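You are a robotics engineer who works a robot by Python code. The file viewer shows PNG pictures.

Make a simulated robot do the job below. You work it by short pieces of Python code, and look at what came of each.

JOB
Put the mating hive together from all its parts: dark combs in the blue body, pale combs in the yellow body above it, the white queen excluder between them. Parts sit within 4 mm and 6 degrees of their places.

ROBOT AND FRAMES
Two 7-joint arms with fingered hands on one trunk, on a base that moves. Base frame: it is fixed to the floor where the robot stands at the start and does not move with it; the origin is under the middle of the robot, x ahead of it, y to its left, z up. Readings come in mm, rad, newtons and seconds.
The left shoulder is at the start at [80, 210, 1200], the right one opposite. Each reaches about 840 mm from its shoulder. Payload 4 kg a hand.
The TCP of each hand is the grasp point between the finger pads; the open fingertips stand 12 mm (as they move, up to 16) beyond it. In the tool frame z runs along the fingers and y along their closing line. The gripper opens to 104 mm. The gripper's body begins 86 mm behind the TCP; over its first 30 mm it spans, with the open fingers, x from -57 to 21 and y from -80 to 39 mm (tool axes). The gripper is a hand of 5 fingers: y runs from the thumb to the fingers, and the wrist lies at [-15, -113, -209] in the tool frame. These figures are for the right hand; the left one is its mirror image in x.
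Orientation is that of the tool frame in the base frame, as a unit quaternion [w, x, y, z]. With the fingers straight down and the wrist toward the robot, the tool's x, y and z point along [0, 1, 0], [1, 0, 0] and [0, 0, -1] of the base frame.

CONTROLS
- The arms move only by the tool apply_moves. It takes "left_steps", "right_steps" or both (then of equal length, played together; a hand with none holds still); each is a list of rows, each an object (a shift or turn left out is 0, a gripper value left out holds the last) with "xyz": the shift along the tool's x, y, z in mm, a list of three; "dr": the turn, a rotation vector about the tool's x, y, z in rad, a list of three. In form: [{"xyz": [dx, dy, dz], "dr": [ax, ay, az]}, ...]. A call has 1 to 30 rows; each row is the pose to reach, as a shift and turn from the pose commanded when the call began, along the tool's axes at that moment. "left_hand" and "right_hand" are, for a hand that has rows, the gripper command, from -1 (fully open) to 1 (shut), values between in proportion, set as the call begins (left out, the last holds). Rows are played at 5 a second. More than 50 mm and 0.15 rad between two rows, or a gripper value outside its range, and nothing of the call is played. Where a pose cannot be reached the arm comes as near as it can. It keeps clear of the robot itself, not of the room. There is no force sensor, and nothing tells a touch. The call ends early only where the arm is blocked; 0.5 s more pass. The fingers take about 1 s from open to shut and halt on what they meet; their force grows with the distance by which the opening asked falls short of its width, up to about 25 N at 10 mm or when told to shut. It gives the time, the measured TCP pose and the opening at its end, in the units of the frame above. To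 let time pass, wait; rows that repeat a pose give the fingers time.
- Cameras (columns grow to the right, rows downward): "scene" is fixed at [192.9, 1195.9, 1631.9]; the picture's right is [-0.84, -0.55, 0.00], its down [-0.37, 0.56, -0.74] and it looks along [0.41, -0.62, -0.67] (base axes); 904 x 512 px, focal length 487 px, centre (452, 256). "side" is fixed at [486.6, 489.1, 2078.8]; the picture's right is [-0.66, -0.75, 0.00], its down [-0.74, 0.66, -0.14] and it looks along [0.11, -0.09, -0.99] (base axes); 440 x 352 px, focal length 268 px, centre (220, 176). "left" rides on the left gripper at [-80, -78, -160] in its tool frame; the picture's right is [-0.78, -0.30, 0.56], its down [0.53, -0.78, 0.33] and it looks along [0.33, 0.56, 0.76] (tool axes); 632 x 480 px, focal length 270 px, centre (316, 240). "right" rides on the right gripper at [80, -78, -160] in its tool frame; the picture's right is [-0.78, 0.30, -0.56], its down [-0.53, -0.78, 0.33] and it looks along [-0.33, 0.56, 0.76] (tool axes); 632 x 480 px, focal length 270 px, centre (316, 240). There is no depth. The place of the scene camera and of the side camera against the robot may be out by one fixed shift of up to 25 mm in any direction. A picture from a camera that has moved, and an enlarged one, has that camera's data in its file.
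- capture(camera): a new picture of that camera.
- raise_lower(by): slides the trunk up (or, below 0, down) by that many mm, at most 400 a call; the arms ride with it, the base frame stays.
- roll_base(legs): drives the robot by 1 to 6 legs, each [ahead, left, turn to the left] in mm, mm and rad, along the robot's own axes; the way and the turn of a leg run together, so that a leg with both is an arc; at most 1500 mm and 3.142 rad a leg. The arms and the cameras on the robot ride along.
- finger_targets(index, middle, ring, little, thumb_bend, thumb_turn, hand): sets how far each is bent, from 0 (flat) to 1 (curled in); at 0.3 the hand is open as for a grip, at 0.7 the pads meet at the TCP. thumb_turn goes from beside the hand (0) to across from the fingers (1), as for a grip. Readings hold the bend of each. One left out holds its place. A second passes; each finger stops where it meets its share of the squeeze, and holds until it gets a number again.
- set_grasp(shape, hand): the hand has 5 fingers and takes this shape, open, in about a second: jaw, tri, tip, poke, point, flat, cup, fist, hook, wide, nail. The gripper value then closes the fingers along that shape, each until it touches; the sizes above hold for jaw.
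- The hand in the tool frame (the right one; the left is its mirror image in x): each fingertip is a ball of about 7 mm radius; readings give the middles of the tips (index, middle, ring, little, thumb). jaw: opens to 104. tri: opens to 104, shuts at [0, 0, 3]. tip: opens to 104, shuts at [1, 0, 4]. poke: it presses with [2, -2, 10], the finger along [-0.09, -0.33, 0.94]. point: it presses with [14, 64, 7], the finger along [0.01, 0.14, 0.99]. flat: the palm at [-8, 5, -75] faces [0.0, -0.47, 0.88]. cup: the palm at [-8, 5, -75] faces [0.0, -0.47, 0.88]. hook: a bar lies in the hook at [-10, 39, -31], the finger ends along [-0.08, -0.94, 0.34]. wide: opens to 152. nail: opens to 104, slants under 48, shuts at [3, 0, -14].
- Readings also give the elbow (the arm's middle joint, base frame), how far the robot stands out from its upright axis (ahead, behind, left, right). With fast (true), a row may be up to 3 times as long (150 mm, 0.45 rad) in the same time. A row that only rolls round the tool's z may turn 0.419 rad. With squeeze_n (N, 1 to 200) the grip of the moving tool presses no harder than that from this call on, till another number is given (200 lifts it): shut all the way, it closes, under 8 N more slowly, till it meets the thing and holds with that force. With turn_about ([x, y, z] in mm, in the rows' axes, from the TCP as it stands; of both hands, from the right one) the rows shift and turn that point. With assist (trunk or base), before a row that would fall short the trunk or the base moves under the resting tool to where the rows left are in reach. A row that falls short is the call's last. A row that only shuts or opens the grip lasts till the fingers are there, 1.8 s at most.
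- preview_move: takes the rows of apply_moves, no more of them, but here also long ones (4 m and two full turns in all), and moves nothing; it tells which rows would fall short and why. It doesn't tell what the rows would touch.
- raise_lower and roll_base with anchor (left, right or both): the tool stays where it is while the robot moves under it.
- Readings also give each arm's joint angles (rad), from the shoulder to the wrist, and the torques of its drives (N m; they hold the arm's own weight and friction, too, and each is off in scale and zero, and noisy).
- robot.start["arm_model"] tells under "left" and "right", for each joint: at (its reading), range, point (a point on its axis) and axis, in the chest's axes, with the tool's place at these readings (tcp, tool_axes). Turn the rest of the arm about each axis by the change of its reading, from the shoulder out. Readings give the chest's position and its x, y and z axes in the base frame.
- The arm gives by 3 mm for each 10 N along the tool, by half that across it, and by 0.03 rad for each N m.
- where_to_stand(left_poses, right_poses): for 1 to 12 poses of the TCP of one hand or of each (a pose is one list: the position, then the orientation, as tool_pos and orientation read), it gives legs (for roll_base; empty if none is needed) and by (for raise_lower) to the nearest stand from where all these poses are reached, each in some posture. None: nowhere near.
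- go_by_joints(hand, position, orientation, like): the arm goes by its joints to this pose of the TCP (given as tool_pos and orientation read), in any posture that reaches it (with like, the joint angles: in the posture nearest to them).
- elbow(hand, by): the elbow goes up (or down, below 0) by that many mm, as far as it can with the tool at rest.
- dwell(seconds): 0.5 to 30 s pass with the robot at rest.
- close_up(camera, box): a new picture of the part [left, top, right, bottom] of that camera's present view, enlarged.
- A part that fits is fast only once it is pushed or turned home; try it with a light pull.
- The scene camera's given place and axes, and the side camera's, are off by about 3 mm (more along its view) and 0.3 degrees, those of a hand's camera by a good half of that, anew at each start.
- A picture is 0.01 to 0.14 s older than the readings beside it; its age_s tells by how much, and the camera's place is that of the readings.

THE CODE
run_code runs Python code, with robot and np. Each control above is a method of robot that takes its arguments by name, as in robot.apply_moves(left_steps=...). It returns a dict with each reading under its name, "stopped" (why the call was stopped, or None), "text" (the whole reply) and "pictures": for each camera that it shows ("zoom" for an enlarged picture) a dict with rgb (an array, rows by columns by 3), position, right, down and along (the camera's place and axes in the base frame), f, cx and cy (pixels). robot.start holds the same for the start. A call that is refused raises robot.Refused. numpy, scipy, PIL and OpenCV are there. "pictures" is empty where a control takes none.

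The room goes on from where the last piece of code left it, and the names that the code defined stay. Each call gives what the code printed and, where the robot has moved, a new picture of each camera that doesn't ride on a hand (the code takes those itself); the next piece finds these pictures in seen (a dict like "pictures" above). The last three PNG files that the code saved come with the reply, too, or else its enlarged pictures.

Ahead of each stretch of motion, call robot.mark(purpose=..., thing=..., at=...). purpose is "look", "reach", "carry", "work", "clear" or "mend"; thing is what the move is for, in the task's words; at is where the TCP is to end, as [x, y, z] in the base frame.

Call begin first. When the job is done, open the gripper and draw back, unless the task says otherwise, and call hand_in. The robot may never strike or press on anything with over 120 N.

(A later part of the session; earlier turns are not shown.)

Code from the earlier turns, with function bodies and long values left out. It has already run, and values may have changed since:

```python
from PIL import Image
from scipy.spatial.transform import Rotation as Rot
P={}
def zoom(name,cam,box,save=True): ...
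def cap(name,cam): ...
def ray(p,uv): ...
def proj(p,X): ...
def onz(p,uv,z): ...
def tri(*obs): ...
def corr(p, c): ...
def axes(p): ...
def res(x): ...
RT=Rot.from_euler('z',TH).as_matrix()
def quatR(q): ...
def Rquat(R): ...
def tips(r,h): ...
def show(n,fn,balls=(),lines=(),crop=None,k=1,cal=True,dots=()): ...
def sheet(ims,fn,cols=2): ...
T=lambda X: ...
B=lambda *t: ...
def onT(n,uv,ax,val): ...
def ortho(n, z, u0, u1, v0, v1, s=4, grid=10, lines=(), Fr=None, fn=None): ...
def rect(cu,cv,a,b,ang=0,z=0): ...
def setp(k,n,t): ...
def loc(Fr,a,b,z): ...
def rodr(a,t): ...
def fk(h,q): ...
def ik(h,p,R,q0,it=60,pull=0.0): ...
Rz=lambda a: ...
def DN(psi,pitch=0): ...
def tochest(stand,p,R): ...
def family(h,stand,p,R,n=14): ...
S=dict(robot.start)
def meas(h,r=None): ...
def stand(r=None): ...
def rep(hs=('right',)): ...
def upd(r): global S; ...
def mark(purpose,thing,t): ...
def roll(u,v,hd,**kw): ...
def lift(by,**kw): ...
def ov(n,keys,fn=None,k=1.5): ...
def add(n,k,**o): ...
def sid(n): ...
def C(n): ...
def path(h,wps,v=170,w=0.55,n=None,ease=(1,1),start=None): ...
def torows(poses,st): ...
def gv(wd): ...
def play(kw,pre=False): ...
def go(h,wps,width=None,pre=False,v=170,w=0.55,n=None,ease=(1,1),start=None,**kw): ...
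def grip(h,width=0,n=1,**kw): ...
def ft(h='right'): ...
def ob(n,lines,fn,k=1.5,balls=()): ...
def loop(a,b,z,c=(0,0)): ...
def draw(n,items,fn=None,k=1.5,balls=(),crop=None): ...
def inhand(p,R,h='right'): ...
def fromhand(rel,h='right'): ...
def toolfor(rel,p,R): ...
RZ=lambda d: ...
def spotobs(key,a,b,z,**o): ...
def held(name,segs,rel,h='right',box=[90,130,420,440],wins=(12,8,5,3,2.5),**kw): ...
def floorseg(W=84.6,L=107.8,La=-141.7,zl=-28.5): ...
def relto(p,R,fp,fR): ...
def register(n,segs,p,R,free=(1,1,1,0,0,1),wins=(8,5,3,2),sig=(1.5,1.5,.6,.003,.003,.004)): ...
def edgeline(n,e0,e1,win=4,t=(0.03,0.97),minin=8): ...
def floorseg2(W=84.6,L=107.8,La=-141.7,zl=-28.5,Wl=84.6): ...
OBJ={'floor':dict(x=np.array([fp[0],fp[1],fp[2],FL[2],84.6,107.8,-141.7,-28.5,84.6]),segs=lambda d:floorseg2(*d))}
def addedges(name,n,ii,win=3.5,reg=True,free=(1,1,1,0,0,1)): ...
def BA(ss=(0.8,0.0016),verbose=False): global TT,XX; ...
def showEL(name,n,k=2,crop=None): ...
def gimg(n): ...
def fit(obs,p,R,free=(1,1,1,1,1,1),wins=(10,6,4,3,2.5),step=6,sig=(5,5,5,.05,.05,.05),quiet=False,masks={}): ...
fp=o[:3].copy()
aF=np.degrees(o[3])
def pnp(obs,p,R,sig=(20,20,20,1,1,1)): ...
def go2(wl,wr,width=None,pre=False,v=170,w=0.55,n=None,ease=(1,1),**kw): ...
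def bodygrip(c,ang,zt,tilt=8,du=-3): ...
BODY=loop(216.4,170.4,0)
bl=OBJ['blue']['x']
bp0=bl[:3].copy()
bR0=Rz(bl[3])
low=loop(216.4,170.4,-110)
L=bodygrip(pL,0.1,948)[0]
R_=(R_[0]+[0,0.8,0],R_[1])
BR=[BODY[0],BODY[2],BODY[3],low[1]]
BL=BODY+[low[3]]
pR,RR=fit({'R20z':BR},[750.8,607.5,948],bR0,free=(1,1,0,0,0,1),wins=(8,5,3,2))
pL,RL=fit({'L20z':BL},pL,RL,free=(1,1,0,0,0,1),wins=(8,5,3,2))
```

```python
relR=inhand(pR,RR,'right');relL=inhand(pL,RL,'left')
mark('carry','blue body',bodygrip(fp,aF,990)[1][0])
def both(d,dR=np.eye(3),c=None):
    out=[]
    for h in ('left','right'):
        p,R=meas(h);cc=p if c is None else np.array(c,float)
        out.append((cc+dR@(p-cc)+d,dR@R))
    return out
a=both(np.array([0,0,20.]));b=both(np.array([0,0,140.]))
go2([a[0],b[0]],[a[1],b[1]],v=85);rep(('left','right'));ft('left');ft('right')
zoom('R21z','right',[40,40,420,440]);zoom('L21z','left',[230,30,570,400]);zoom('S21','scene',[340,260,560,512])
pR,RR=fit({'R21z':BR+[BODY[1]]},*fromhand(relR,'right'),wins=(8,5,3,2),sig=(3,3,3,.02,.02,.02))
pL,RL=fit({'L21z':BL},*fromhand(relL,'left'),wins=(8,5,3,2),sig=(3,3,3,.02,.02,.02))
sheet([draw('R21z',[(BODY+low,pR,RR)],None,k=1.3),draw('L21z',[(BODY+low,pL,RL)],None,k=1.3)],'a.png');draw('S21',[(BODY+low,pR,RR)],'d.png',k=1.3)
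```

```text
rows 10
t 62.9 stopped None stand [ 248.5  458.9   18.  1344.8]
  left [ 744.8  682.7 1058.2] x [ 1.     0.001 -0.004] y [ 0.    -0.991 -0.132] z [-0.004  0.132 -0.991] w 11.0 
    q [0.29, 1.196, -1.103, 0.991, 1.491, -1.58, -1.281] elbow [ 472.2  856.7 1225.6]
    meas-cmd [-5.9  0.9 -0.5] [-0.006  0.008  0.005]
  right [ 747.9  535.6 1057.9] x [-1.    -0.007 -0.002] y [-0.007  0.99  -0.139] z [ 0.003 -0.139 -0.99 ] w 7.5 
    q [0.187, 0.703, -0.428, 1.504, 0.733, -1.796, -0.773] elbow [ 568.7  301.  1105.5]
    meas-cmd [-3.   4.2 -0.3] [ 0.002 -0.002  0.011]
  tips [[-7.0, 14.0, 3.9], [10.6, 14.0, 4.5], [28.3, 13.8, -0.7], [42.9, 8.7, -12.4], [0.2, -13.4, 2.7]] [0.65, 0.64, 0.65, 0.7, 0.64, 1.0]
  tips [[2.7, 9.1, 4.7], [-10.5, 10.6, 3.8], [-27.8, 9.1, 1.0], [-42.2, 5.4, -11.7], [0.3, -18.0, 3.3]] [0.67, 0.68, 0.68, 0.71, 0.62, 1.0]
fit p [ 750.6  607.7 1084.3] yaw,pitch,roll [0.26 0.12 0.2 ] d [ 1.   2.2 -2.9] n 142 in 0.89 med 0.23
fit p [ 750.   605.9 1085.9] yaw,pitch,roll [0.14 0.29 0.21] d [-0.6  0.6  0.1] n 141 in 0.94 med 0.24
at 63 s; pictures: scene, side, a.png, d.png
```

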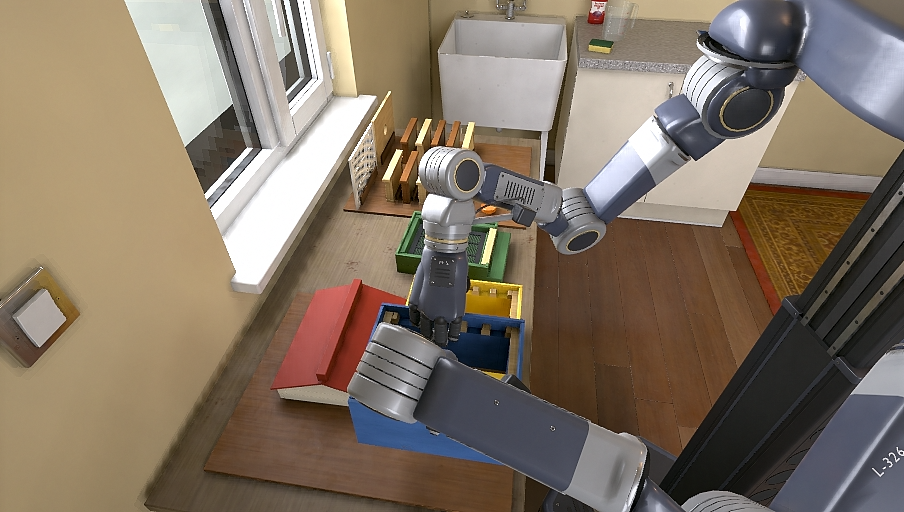

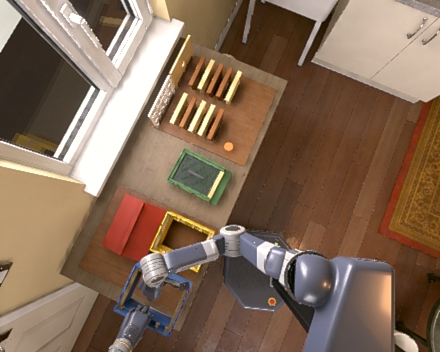

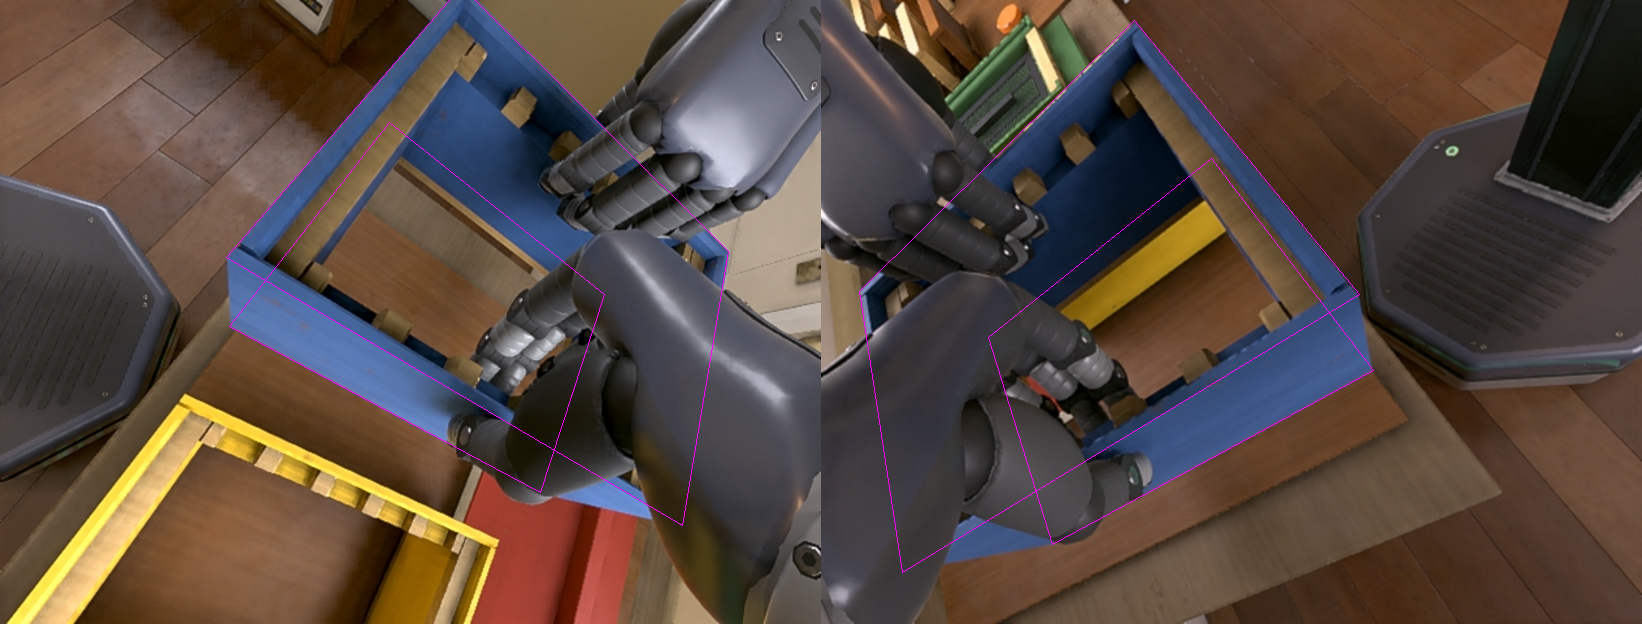

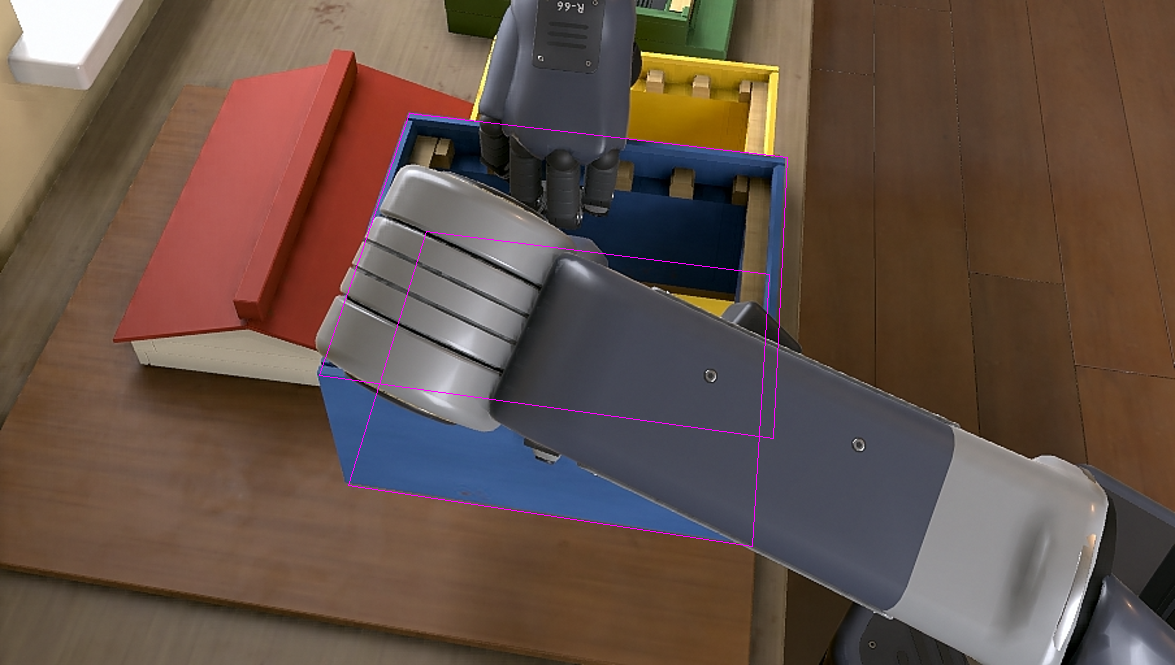

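```python
BA()
o=OBJ['floor']['x'];fp=o[:3].copy();fR=Rz(o[3]);FL=(o[0],o[1],o[3]);aF=np.degrees(o[3]);FLOOR=OBJ['floor']['segs'](o[4:])
relR=inhand(pR,RR,'right');relL=inhand(pL,RL,'left')
pc=(pR+pL)/2;s=stand();dA=aF-0.2;off=RZ(dA)@[pc[0]-s[0],pc[1]-s[1],0]
roll(fp[0]-off[0],fp[1]-off[1],s[2]+dA);rep(('left','right'))
zoom('R22z','right',[20,40,420,470]);zoom('L22z','left',[230,30,612,440]);zoom('S22','scene',[370,130,560,295]);zoom('D22','side',[155,135,255,215])
pR,RR=fit({'R22z':BR+[BODY[1]]},*fromhand(relR,'right'),wins=(8,5,3,2),sig=(3,3,3,.02,.02,.02))
pL,RL=fit({'L22z':BL},*fromhand(relL,'left'),wins=(8,5,3,2),sig=(3,3,3,.02,.02,.02))
sheet([draw('R22z',[(BODY+low,pR,RR),(FLOOR,fp,fR)],None,k=1.3),draw('L22z',[(BODY+low,pL,RL),(FLOOR,fp,fR)],None,k=1.3)],'a.png');draw('S22',[(BODY+low,pR,RR),(FLOOR,fp,fR)],'d.png',k=1.3)
```

```text
S [ -6.077 -10.589   2.886] [-0.09   0.081 -0.196]
D [-4.015 -9.489 -1.385] [ 0.082  0.018 -0.008]
L [-1.392  0.117 -3.154] [ 0.095  0.052 -0.118]
R [1.379 0.869 4.341] [-0.     0.077 -0.038]
floor [ 823.697  115.358  878.453   -0.053   85.241 -142.069  -29.405   84.763] -3.05082561090454
mesh1 [ 722.497 -278.482  832.361   -0.177  132.388  172.17 ] -10.143119485990248
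mesh2 [ 722.889 -237.048  832.354   -0.016  132.377  172.162] -0.8964787016167273
yel [751.317 400.582 946.088   0.003 216.599 170.598] 0.19051688087655705
blue [750.781 606.764 946.083   0.003 216.611 170.605] 0.15421105479369027
big edges [('mesh1', 'D_mesh', 3, [-1.6, -1.5]), ('floor', 'D_floor', 3, [2.5, 2.3]), ('floor', 'D_floor', 5, [-1.1, -0.7]), ('floor', 'R1_f', 2, [-1.0, -0.8]), ('floor', 'R1_f', 3, [1.1, 0.7]), ('floor', 'R5_f', 0, [0.3, 0.9]), ('floor', 'R5_f', 2, [1.4, 2.2]), ('floor', 'R10_m', 0, [0.2, 1.0]), ('floor', 'R11_m', 2, [-1.6, -0.0]), ('floor', 'R11_m', 5, [0.4, 1.1]), ('floor', 'L1_f', 2, [3.4, 3.4]), ('floor', 'L1_f', 3, [0.1, -1.1]), ('blue', 'R18z', 0, [1.1, -0.9])]
  shot L18z [ 0.7  0.3 -0.9] [ 1.  -0.2  0.5]
  shot L_a [-0.  -0.6  0.3] [-0.  -0.1 -1. ]
  shot L1_b [-0.1  0.3  1. ] [-1.6 -2.8  1.5]
  shot R18z [ 0.1 -0.7 -1.1] [-0.7  0.1 -0.6]
  shot R_a [ 0.6 -0.5 -0.5] [ 0.9  1.5 -0.2]
  shot R14 [-0.9 -0.7  0.2] [ 0.  -2.1 -1. ]
  shot R15 [-0.8  0.7  1.3] [ 0.7 -3.2  0.5]
  shot R1_f [ 0.7  0.2 -0.9] [ 0.5 -0.5  1. ]
  shot R7_m [-0.1  0.2 -0.4] [0.2 0.7 0.1]
  shot R11_m [ 0.5 -0.3 -0.4] [0.9 1.3 0.6]
  shot R10_m [-0.4 -0.1  2.4] [-2.2 -3.5  3.1]
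  shot R5_f [ 0.8 -0.4  0.9] [-2.4 -2.6 -2. ]
  shot R2_m [ 0.7  0.1 -0.4] [0.2 0.  0.1]
leg [ -67.482 -462.594   -0.057]
t 66.3 stopped None stand [ 317.3   -8.4   14.8 1345.9]
  left [ 823.2  185.8 1058. ] x [ 0.998 -0.057 -0.002] y [-0.056 -0.99  -0.13 ] z [ 0.005  0.13  -0.991] w 11.0 
    q [0.29, 1.194, -1.103, 0.993, 1.492, -1.58, -1.281] elbow [ 564.8  374.2 1227.6]
    meas-cmd [-7.9 -0.2 -0.7] [-0.007  0.006  0.004]
  right [ 820.1   38.8 1058. ] x [-0.999  0.052 -0.   ] y [ 0.052  0.989 -0.138] z [-0.007 -0.138 -0.99 ] w 7.5 
    q [0.187, 0.705, -0.428, 1.504, 0.733, -1.796, -0.771] elbow [ 628.2 -186.7 1106.6]
    meas-cmd [-2.9  2.8 -0.2] [ 0.003 -0.     0.007]
fit p [ 825.9  110.8 1083.4] yaw,pitch,roll [-3.03  0.5   0.59] d [-1.2  0.2 -1. ] n 133 in 0.93 med 0.21
fit p [ 825.9  109.4 1085. ] yaw,pitch,roll [-3.   -0.    0.15] d [ 2.   0.5 -0.8] n 133 in 0.87 med 0.24
at 66 s; pictures: scene, side, a.png, d.png
```

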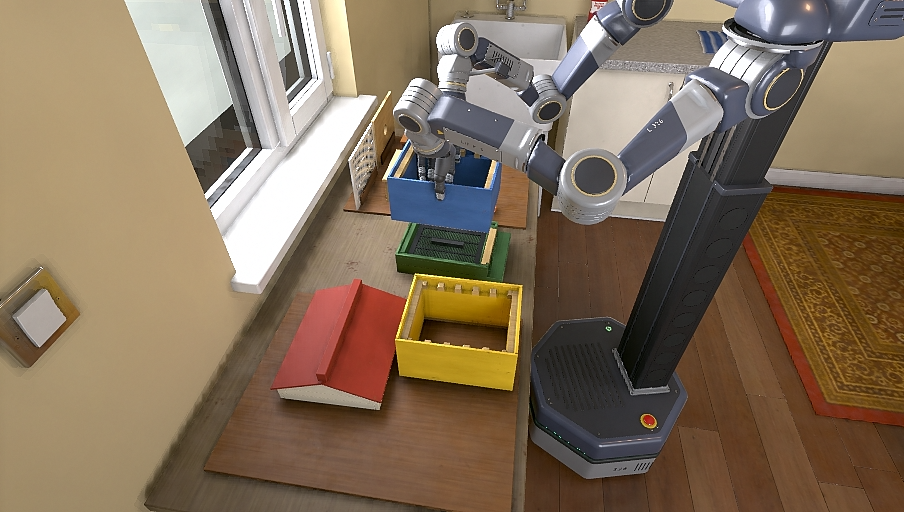

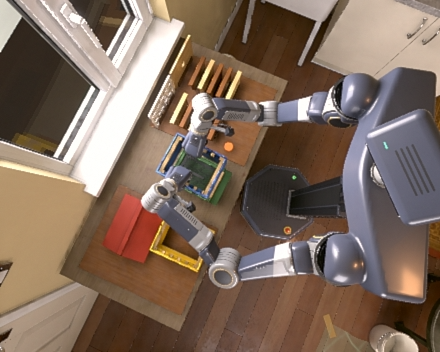

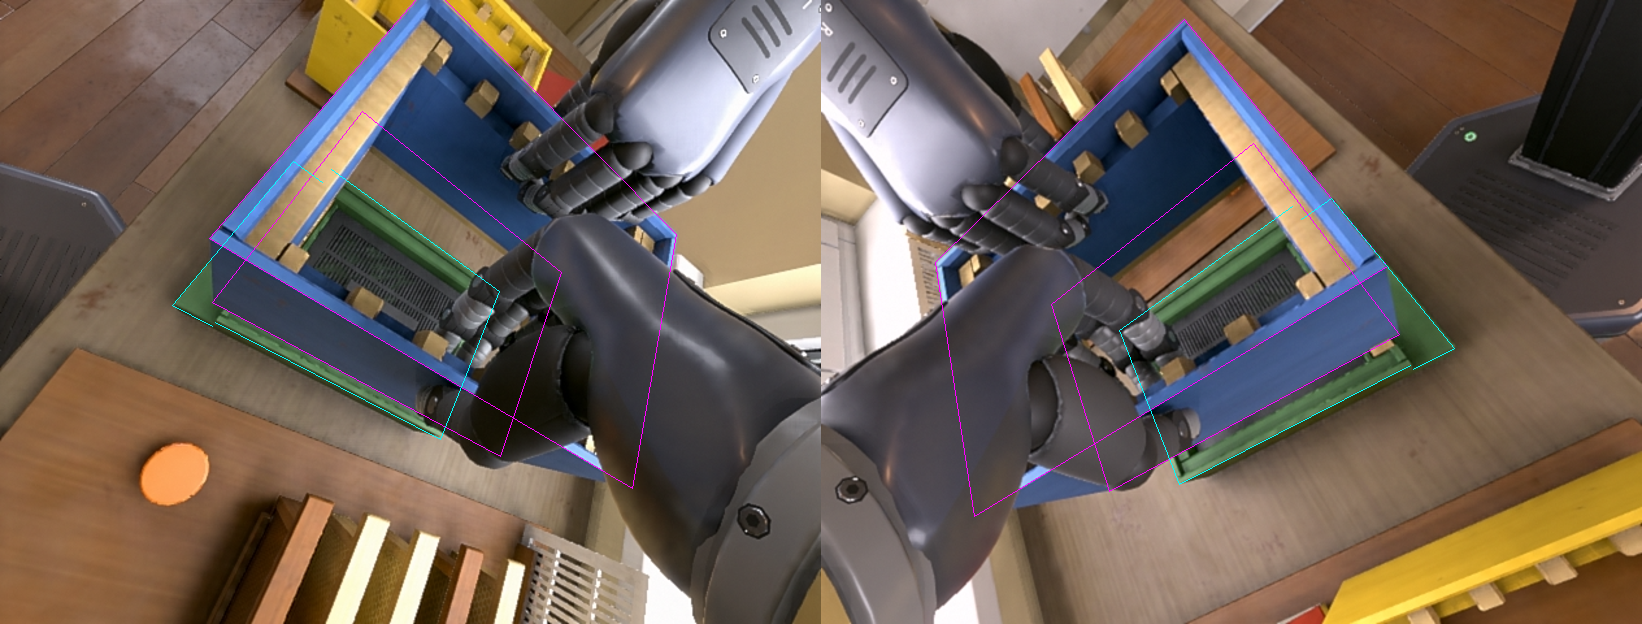

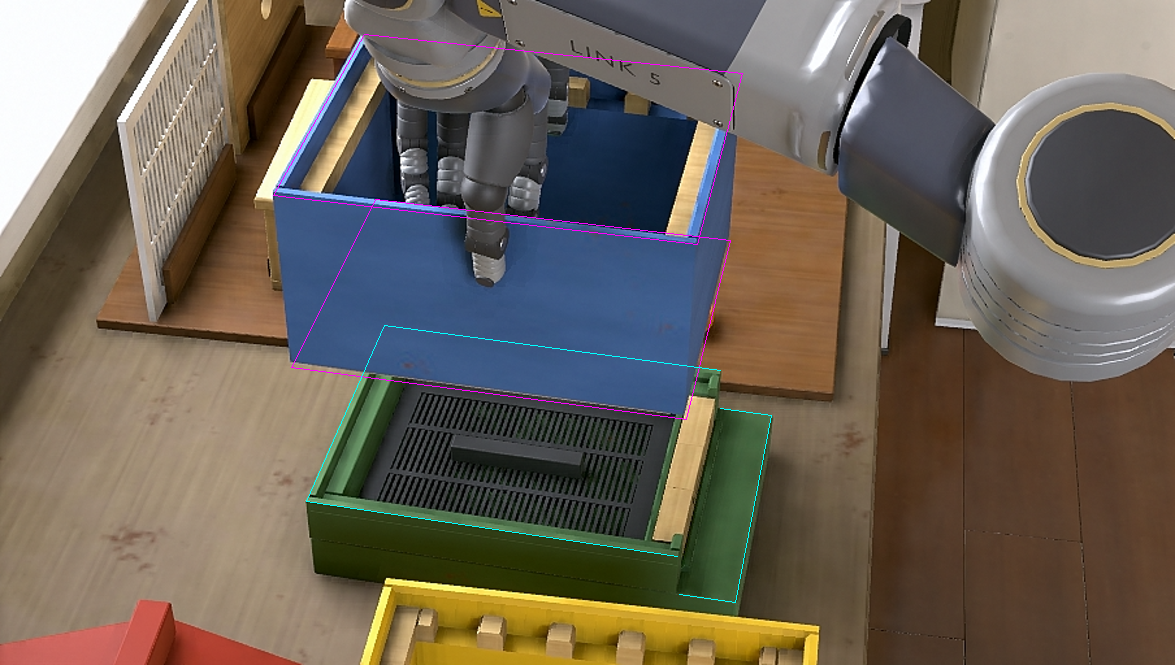

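```python
relR=inhand(pR,RR,'right');relL=inhand(pL,RL,'left')
d=np.array([fp[0]-825.9,fp[1]-110,-79.])
a=both(d*[1,1,0.6]);b=both(d)
go2([a[0],b[0]],[a[1],b[1]],v=80);rep(('left','right'))
def bodymeasure(tag,base,bp_,bR_,boxS,boxD,segR,segL):
    global pR,RR,pL,RL
    zoom('R'+tag,'right',[20,40,420,470]);zoom('L'+tag,'left',[230,30,612,440]);zoom('S'+tag,'scene',boxS);zoom('D'+tag,'side',boxD)
    print('register');oR=register('R'+tag,segR,bp_,bR_,wins=(6,4,3,2));oL=register('L'+tag,segL,bp_,bR_,wins=(6,4,3,2))
    p,R=fromhand(relR,'right');pR,RR=fit({'R'+tag:BR+[BODY[1]]},p+oR,R,wins=(8,5,3,2),sig=(3,3,2,.02,.02,.02))
    p,R=fromhand(relL,'left');pL,RL=fit({'L'+tag:BL},p+oL,R,wins=(8,5,3,2),sig=(3,3,2,.02,.02,.02))
    pa,Ra=fit({'R'+tag:BR+[BODY[1]],'L'+tag:BL,'S'+tag:BS,'D'+tag:BODY[:3]},(pR+pL)/2,RL,wins=(5,3,2))
    for nm,(p,R) in dict(R=(pR,RR),L=(pL,RL),all=(pa,Ra)).items(): print(nm,'top',relto(p,R,bp_,bR_),'foot',relto(p+R@[0,0,-119],R,bp_,bR_)[0])
    sheet([draw('R'+tag,[(BODY+low,pa,Ra),(base,bp_,bR_)],None,k=1.3),draw('L'+tag,[(BODY+low,pa,Ra),(base,bp_,bR_)],None,k=1.3)],'a.png');draw('S'+tag,[(BODY+low,pa,Ra),(base,bp_,bR_)],'d.png',k=1.3)
    return pa,Ra
low=loop(216.4,170.4,-111.5)
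vert=[((108.2,85.2,0),(108.2,85.2,-111)),((-108.2,85.2,0),(-108.2,85.2,-111)),((-108.2,-85.2,0),(-108.2,-85.2,-111))]
BR=[BODY[0],BODY[2],BODY[3],low[1],vert[2]];BL=BODY+[low[3],vert[1]];BS=[BODY[0],BODY[2],BODY[3],low[3],low[2]]+vert
pa,Ra=bodymeasure('23',FLOOR,fp,fR,[380,165,530,290],[155,135,255,215],[FLOOR[i] for i in (1,3,4)]+[((0,85.2,0),(-70,85.2,0))],[FLOOR[i] for i in (0,3,5)])
```

```text
rows 7
t 68.2 stopped None stand [ 317.3   -8.4   14.9 1345.9]
  left [823.9 190.8 979. ] x [ 0.998 -0.061 -0.   ] y [-0.06 -0.99 -0.13] z [ 0.008  0.13  -0.992] w 11.4 
    q [0.274, 1.068, -1.126, 0.892, 1.421, -1.471, -1.415] elbow [ 553.   363.5 1194.5]
    meas-cmd [-5.5 -1.2 -0.7] [-0.008  0.004 -0.001]
  right [815.8  44.8 979.4] x [-0.999  0.049  0.002] y [ 0.048  0.99  -0.136] z [-0.008 -0.136 -0.991] w 7.1 
    q [0.192, 0.564, -0.461, 1.415, 0.668, -1.607, -0.887] elbow [ 592.5 -190.9 1084.3]
    meas-cmd [-5.   3.7  0.2] [0.005 0.002 0.011]
register
fit p [824.2 116.5 878.4] yaw,pitch,roll [-3.09  0.    0.  ] d [ 0.5  1.1 -0. ] n 71 in 0.82 med 0.5
fit p [821.9 115.2 878.5] yaw,pitch,roll [-3.04  0.    0.  ] d [-1.8 -0.2  0.1] n 60 in 0.85 med 0.37
fit p [ 822.9  116.  1004.5] yaw,pitch,roll [-3.56 -0.24  0.46] d [ 1.9  0.3 -0.5] n 142 in 0.92 med 0.24
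fit p [ 824.2  113.3 1006.5] yaw,pitch,roll [-3.85 -0.46  2.34] d [-3.8 -1.2  0.6] n 138 in 0.87 med 0.28
fit p [ 823.2  115.3 1006.8] yaw,pitch,roll [-3.63 -0.41  0.8 ] d [-0.3  0.7  1.3] n 603 in 0.84 med 0.31
R top (array([ -0.9,   0.6, 126.1]), array([-0.51, -0.24,  0.46])) foot [-0.4  1.5  7.1]
L top (array([  0.6,  -2. , 128.1]), array([-0.8 , -0.46,  2.34])) foot [1.6 2.9 9.2]
all top (array([ -0.5,  -0. , 128.4]), array([-0.58, -0.41,  0.8 ])) foot [0.3 1.6 9.4]
at 68 s; pictures: scene, side, a.png, d.png
```

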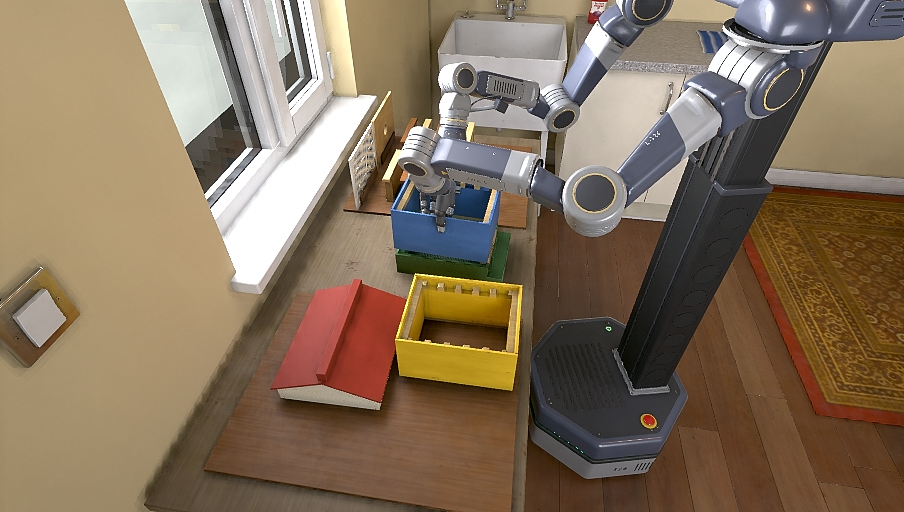

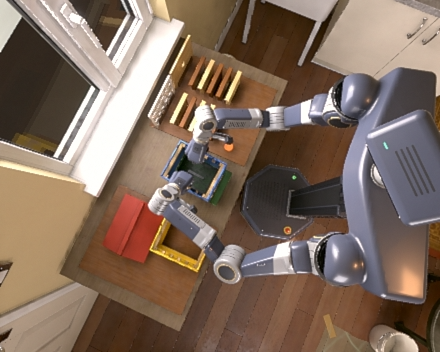

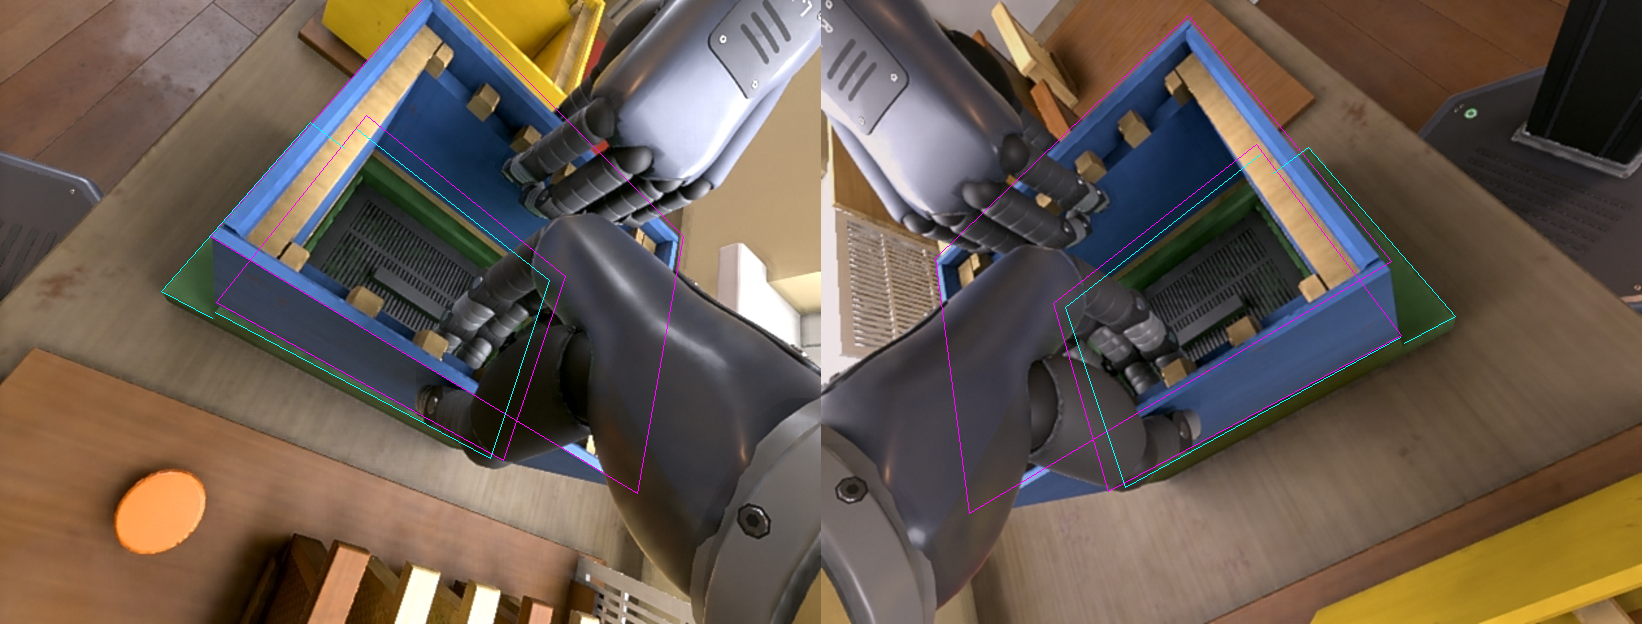

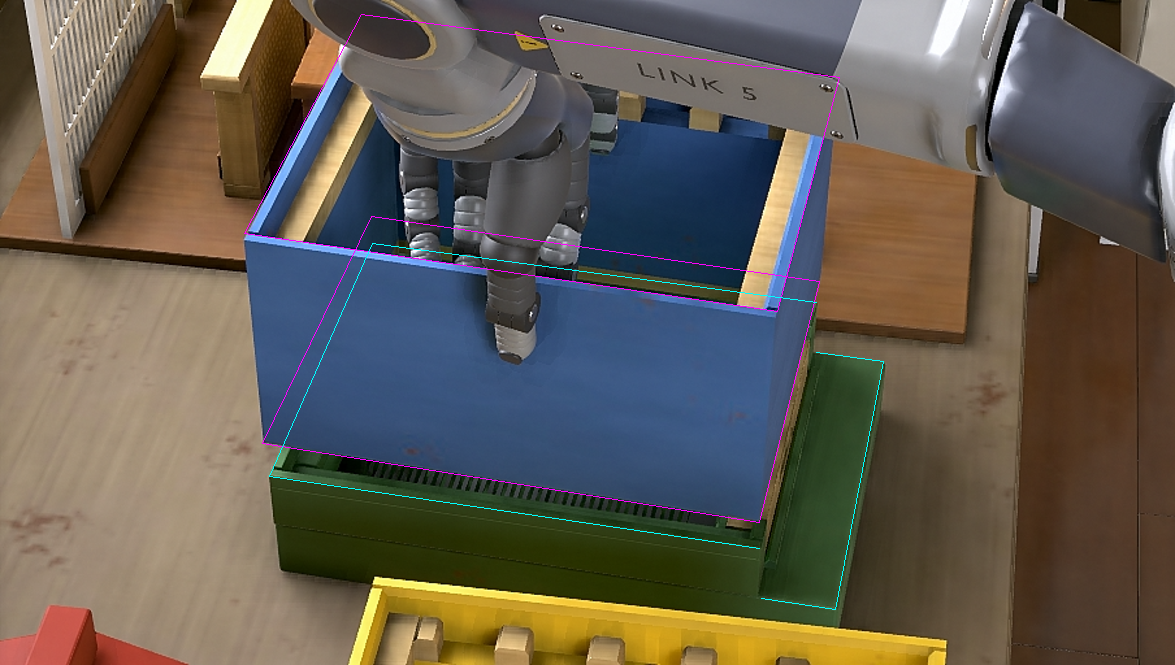

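```python
d=fR@[-0.2,-1.2,0];M=RZ(0.5);c=[fp[0],fp[1],980]
a=both(d+[0,0,-6],M,c);b=both(d+[0,0,-17.5],M,c)
go2([a[0],b[0]],[a[1],b[1]],v=25);rep(('left','right'))
pa,Ra=bodymeasure('24',FLOOR,fp,fR,[380,165,530,290],[155,135,255,215],[FLOOR[i] for i in (3,4)]+[((107.8,-85.2,-30),(-100,-85.2,-30))][:0]+[FLOOR[1]],[FLOOR[i] for i in (0,3,5)])
zoom('S24b','scene',[388,228,518,290]);Image.fromarray(P['S24b']['rgb']).save('e.png')
```

```text
rows 6
t 69.8 stopped None stand [ 317.3   -8.4   14.9 1344.6]
  left [820.7 190.8 962.4] x [ 0.999 -0.048 -0.001] y [-0.048 -0.99  -0.13 ] z [ 0.005  0.13  -0.991] w 11.4 
    q [0.278, 1.052, -1.157, 0.878, 1.429, -1.429, -1.422] elbow [ 550.3  361.9 1189.1]
    meas-cmd [-7.9 -0.1  0.2] [-0.007  0.006  0.003]
  right [817.7  46.3 962.3] x [-0.999  0.044  0.   ] y [ 0.044  0.989 -0.138] z [-0.006 -0.138 -0.99 ] w 6.9 
    q [0.195, 0.546, -0.466, 1.382, 0.661, -1.569, -0.92] elbow [ 586.9 -188.9 1080.2]
    meas-cmd [-3.4  6.6  0.6] [0.003 0.    0.007]
register
fit p [822.7 116.3 878.5] yaw,pitch,roll [-3.03  0.    0.  ] d [-1.   0.9  0.1] n 64 in 0.98 med 0.24
fit p [822.1 116.1 878.5] yaw,pitch,roll [-2.96  0.    0.  ] d [-1.6  0.7  0. ] n 62 in 1.0 med 0.25
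fit p [824.4 115.2 989.6] yaw,pitch,roll [-2.64  0.12  0.3 ] d [ 0.5 -2.3  1.9] n 145 in 0.94 med 0.25
fit p [824.6 111.8 989.8] yaw,pitch,roll [-2.87 -0.08  2.18] d [-1.  -1.8  0.5] n 138 in 0.88 med 0.25
fit p [824.  113.5 989.5] yaw,pitch,roll [-2.59  0.06  1.2 ] d [-0.6 -0.  -0.2] n 609 in 0.82 med 0.45
R top (array([  0.8,  -0.1, 111.1]), array([0.41, 0.12, 0.3 ])) foot [ 0.5  0.5 -7.9]
L top (array([  1.1,  -3.5, 111.4]), array([ 0.18, -0.08,  2.18])) foot [ 1.2  1.1 -7.5]
all top (array([  0.4,  -1.9, 111. ]), array([0.46, 0.06, 1.2 ])) foot [ 0.2  0.6 -7.9]
at 70 s; pictures: scene, side, a.png, d.png, e.png
```

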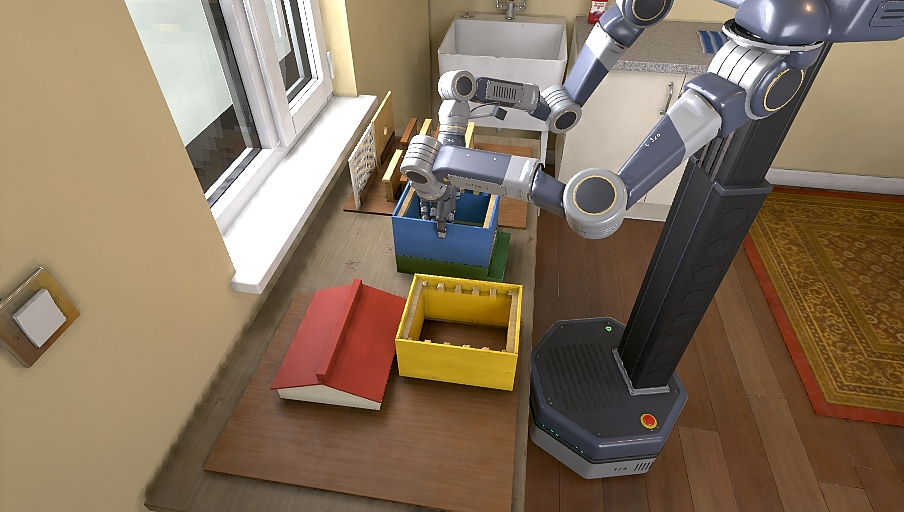

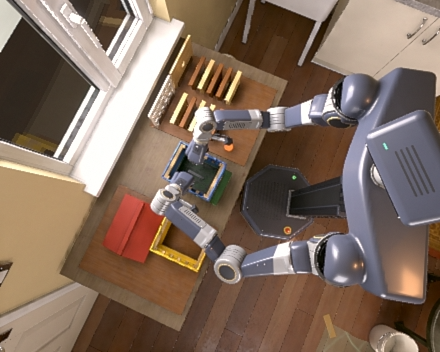

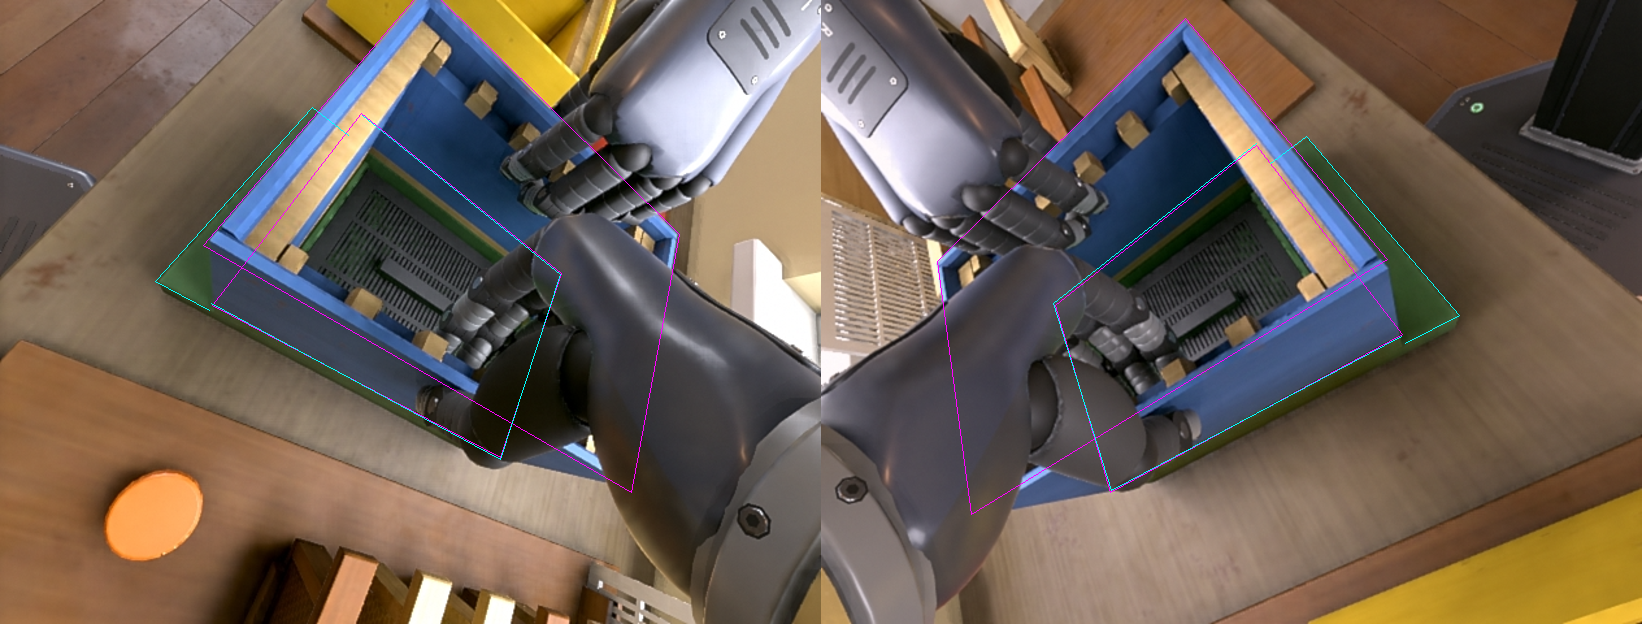

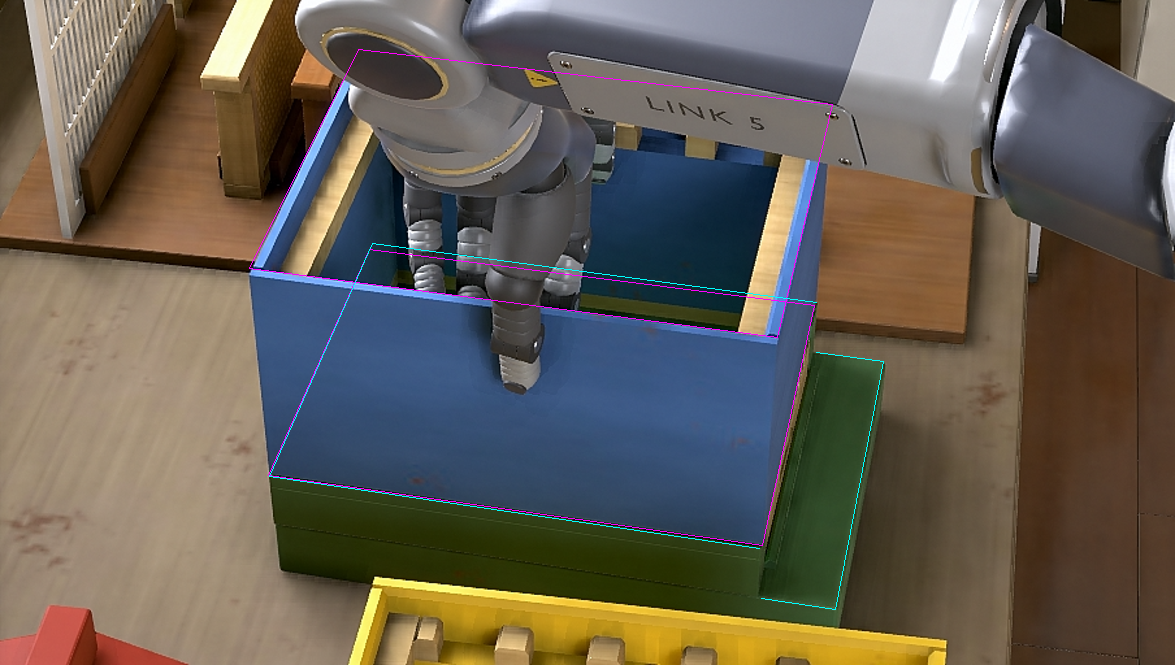

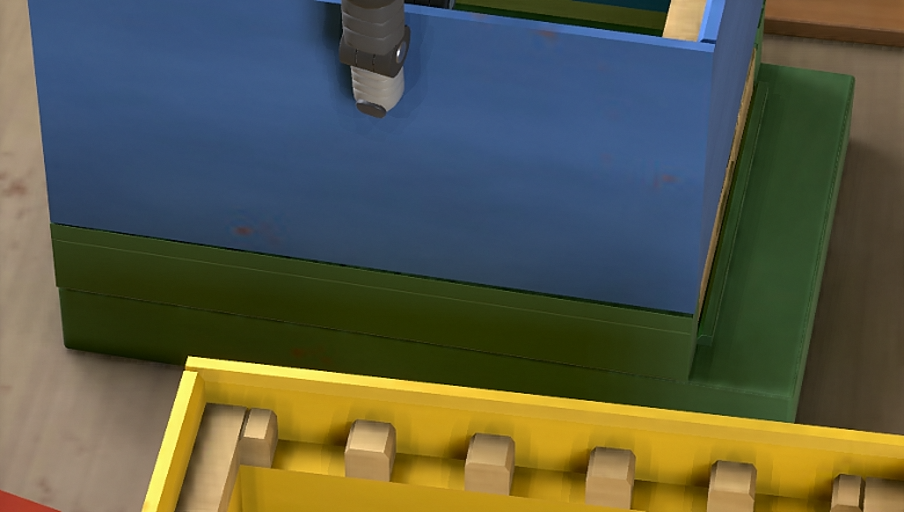

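```python
CT=loop(19.4,153.6,0)
combs={}
for j,v in enumerate((-126.5,-326)):
    for k in range(5):
        p,R=fit({n:CT for n in ['S_exc','D_comb','L_a','S_tray']},[833.8+46*k,v,915.6],RZ(0),free=(1,1,0,0,0,1),wins=(2.5,2),sig=(1.5,1.5,1,.01,.01,.01),quiet=True)
        combs[j*5+k+1]=p;print(j*5+k+1,np.round(p,1),round(Rot.from_matrix(R).as_euler('ZYX',degrees=True)[0],2))
draw('S_exc',[(CT,p,RZ(0)) for p in combs.values()],'a.png',k=2,crop=(420,100,850,500))
lp,lR=meas('left');tp,tR=meas('right')
c=combs[1];Rg=DN(0,-4)
wl=[(lp+[0,0,55],lR),((730,300,1060),DN(-78,4)),((625,395,1060),DN(-62))]
wr=[(tp+[0,0,55],tR),((825,-60,1025),DN(40,2)),((c[0],c[1],955),Rg)]
go2(wl,wr,pre=True,v=170,w=0.65)
```

```text
1 [ 834.5 -127.3  915.6] -0.07
2 [ 880.6 -127.2  915.6] -0.04
3 [ 926.7 -127.5  915.6] -0.1
4 [ 972.8 -126.6  915.6] -0.09
5 [1018.7 -127.3  915.6] -0.06
6 [ 834.4 -325.8  915.6] -0.07
7 [ 880.6 -326.5  915.6] -0.13
8 [ 926.5 -326.3  915.6] -0.0
9 [ 972.5 -326.5  915.6] -0.09
10 [1018.6 -326.1  915.6] 0.0
rows 15
every row is in reach
left fingertips at the last pose, as now bent (base frame): [[411.0, 606.0, 1056.0], [423.0, 619.0, 1056.0], [432.0, 633.0, 1060.0], [439.0, 648.0, 1072.0], [393.0, 627.0, 1057.0]]
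right fingertips at the last pose, as now bent (base frame): [[819.0, 236.0, 950.0], [827.0, 221.0, 951.0], [833.0, 205.0, 955.0], [834.0, 191.0, 967.0], [797.0, 220.0, 950.0]]
at 70 s; pictures: scene, side, a.png
```

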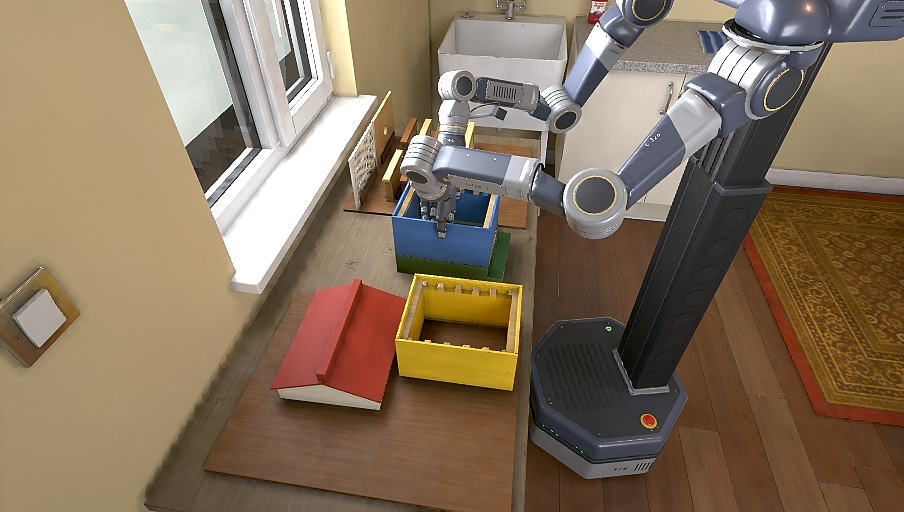

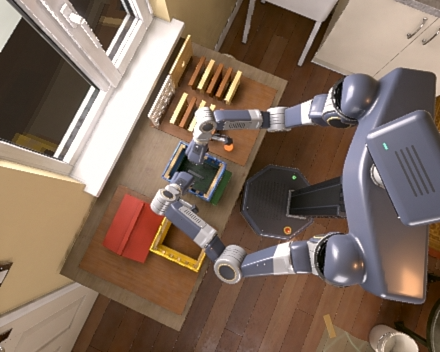

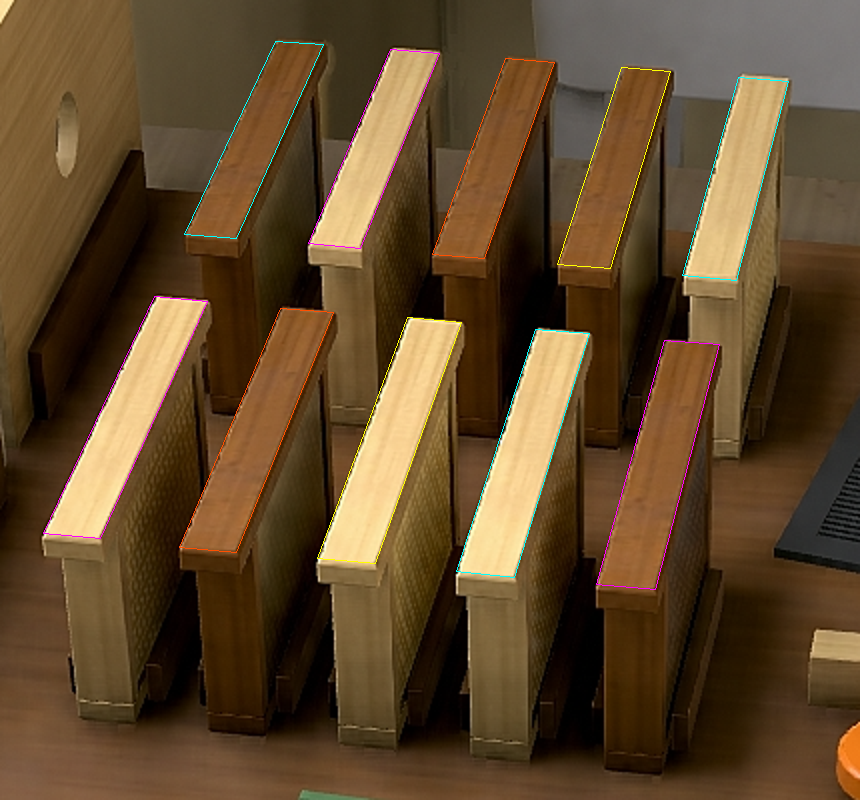

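```python
mark('clear','blue body',tp+[0,0,55])
grip('both',width=33,n=1);
lp,lR=meas('left');tp,tR=meas('right')
mark('reach','dark comb 1',c+[0,0,-2])
wl=[(lp+[0,0,55],lR),((730,300,1060),DN(-78,4)),((625,395,1060),DN(-62))]
wr=[(tp+[0,0,55],tR),((828,-70,1020),DN(30,0)),((c[0],c[1]+1,950),Rg)]
go2(wl,wr,v=170,w=0.65,width=29);rep(('left','right'));ft()
COMB=CT+[((-10,77,-8),(-10,58,-8)),((-10,58,-8),(-10,58,-88)),((-10,58,-8),(-10,-50,-8)),((-10,77,-8),(10,77,-8))]
zoom('R25','right',[100,120,420,440]);zoom('S25','scene',[380,165,530,290]);zoom('D25','side',[155,135,255,215]);cap('L25','left')
cp,cR=fit({'R25':COMB},c,RZ(0),free=(1,1,0,0,0,1),wins=(6,4,3,2))
hp,hR=fit({'S25':BODY+vert,'D25':BODY},[fp[0],fp[1],989.5],fR,free=(1,1,1,0,0,1),wins=(4,3,2));print(relto(hp,hR,fp,fR))
draw('R25',[(COMB,cp,cR)],'a.png',balls=list(tips(S,'right')));draw('S25',[(BODY+low,hp,hR)],'d.png',k=1.3);Image.fromarray(P['L25']['rgb']).save('e.png')
```

```text
rows 15
t 74.7 stopped None stand [ 317.3   -8.4   14.9 1345.9]
  left [ 626.2  397.  1057.9] x [0.887 0.463 0.002] y [ 0.463 -0.886  0.01 ] z [ 0.006 -0.008 -1.   ] w 28.2 
    q [1.316, 0.855, -1.084, 1.609, 1.464, -1.772, -1.201] elbow [ 319.2  435.6 1141.3]
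    meas-cmd [-7.6  0.9 -1.4] [-0.009 -0.    -0.003]
  right [ 834.3 -125.9  950. ] x [-0.006  1.    -0.   ] y [0.997 0.006 0.074] z [ 0.074  0.    -0.997] w 29.4 
    q [0.34, 0.0, -0.262, 1.857, -0.126, -1.145, 0.183] elbow [ 425.6 -193.8 1046.9]
    meas-cmd [-2.6  5.4  0.1] [ 0.001 -0.001  0.011]
  tips [[5.9, 20.9, 4.0], [-11.1, 21.7, 4.2], [-28.4, 22.2, 0.6], [-42.2, 25.5, -12.0], [0.1, -22.9, 2.8]] [0.59, 0.59, 0.59, 0.58, 0.58, 1.0]
fit p [ 834.5 -125.6  915.6] yaw,pitch,roll [0.2 0.  0. ] d [-0.1  1.7  0. ] n 95 in 0.95 med 0.25
fit p [823.7 115.2 989. ] yaw,pitch,roll [-2.63  0.    0.  ] d [ 0.  -0.2 -0.5] n 401 in 0.96 med 0.25
(array([  0. ,  -0.2, 110.6]), array([0.42, 0.  , 0.  ]))
at 75 s; pictures: scene, side, a.png, d.png, e.png
```

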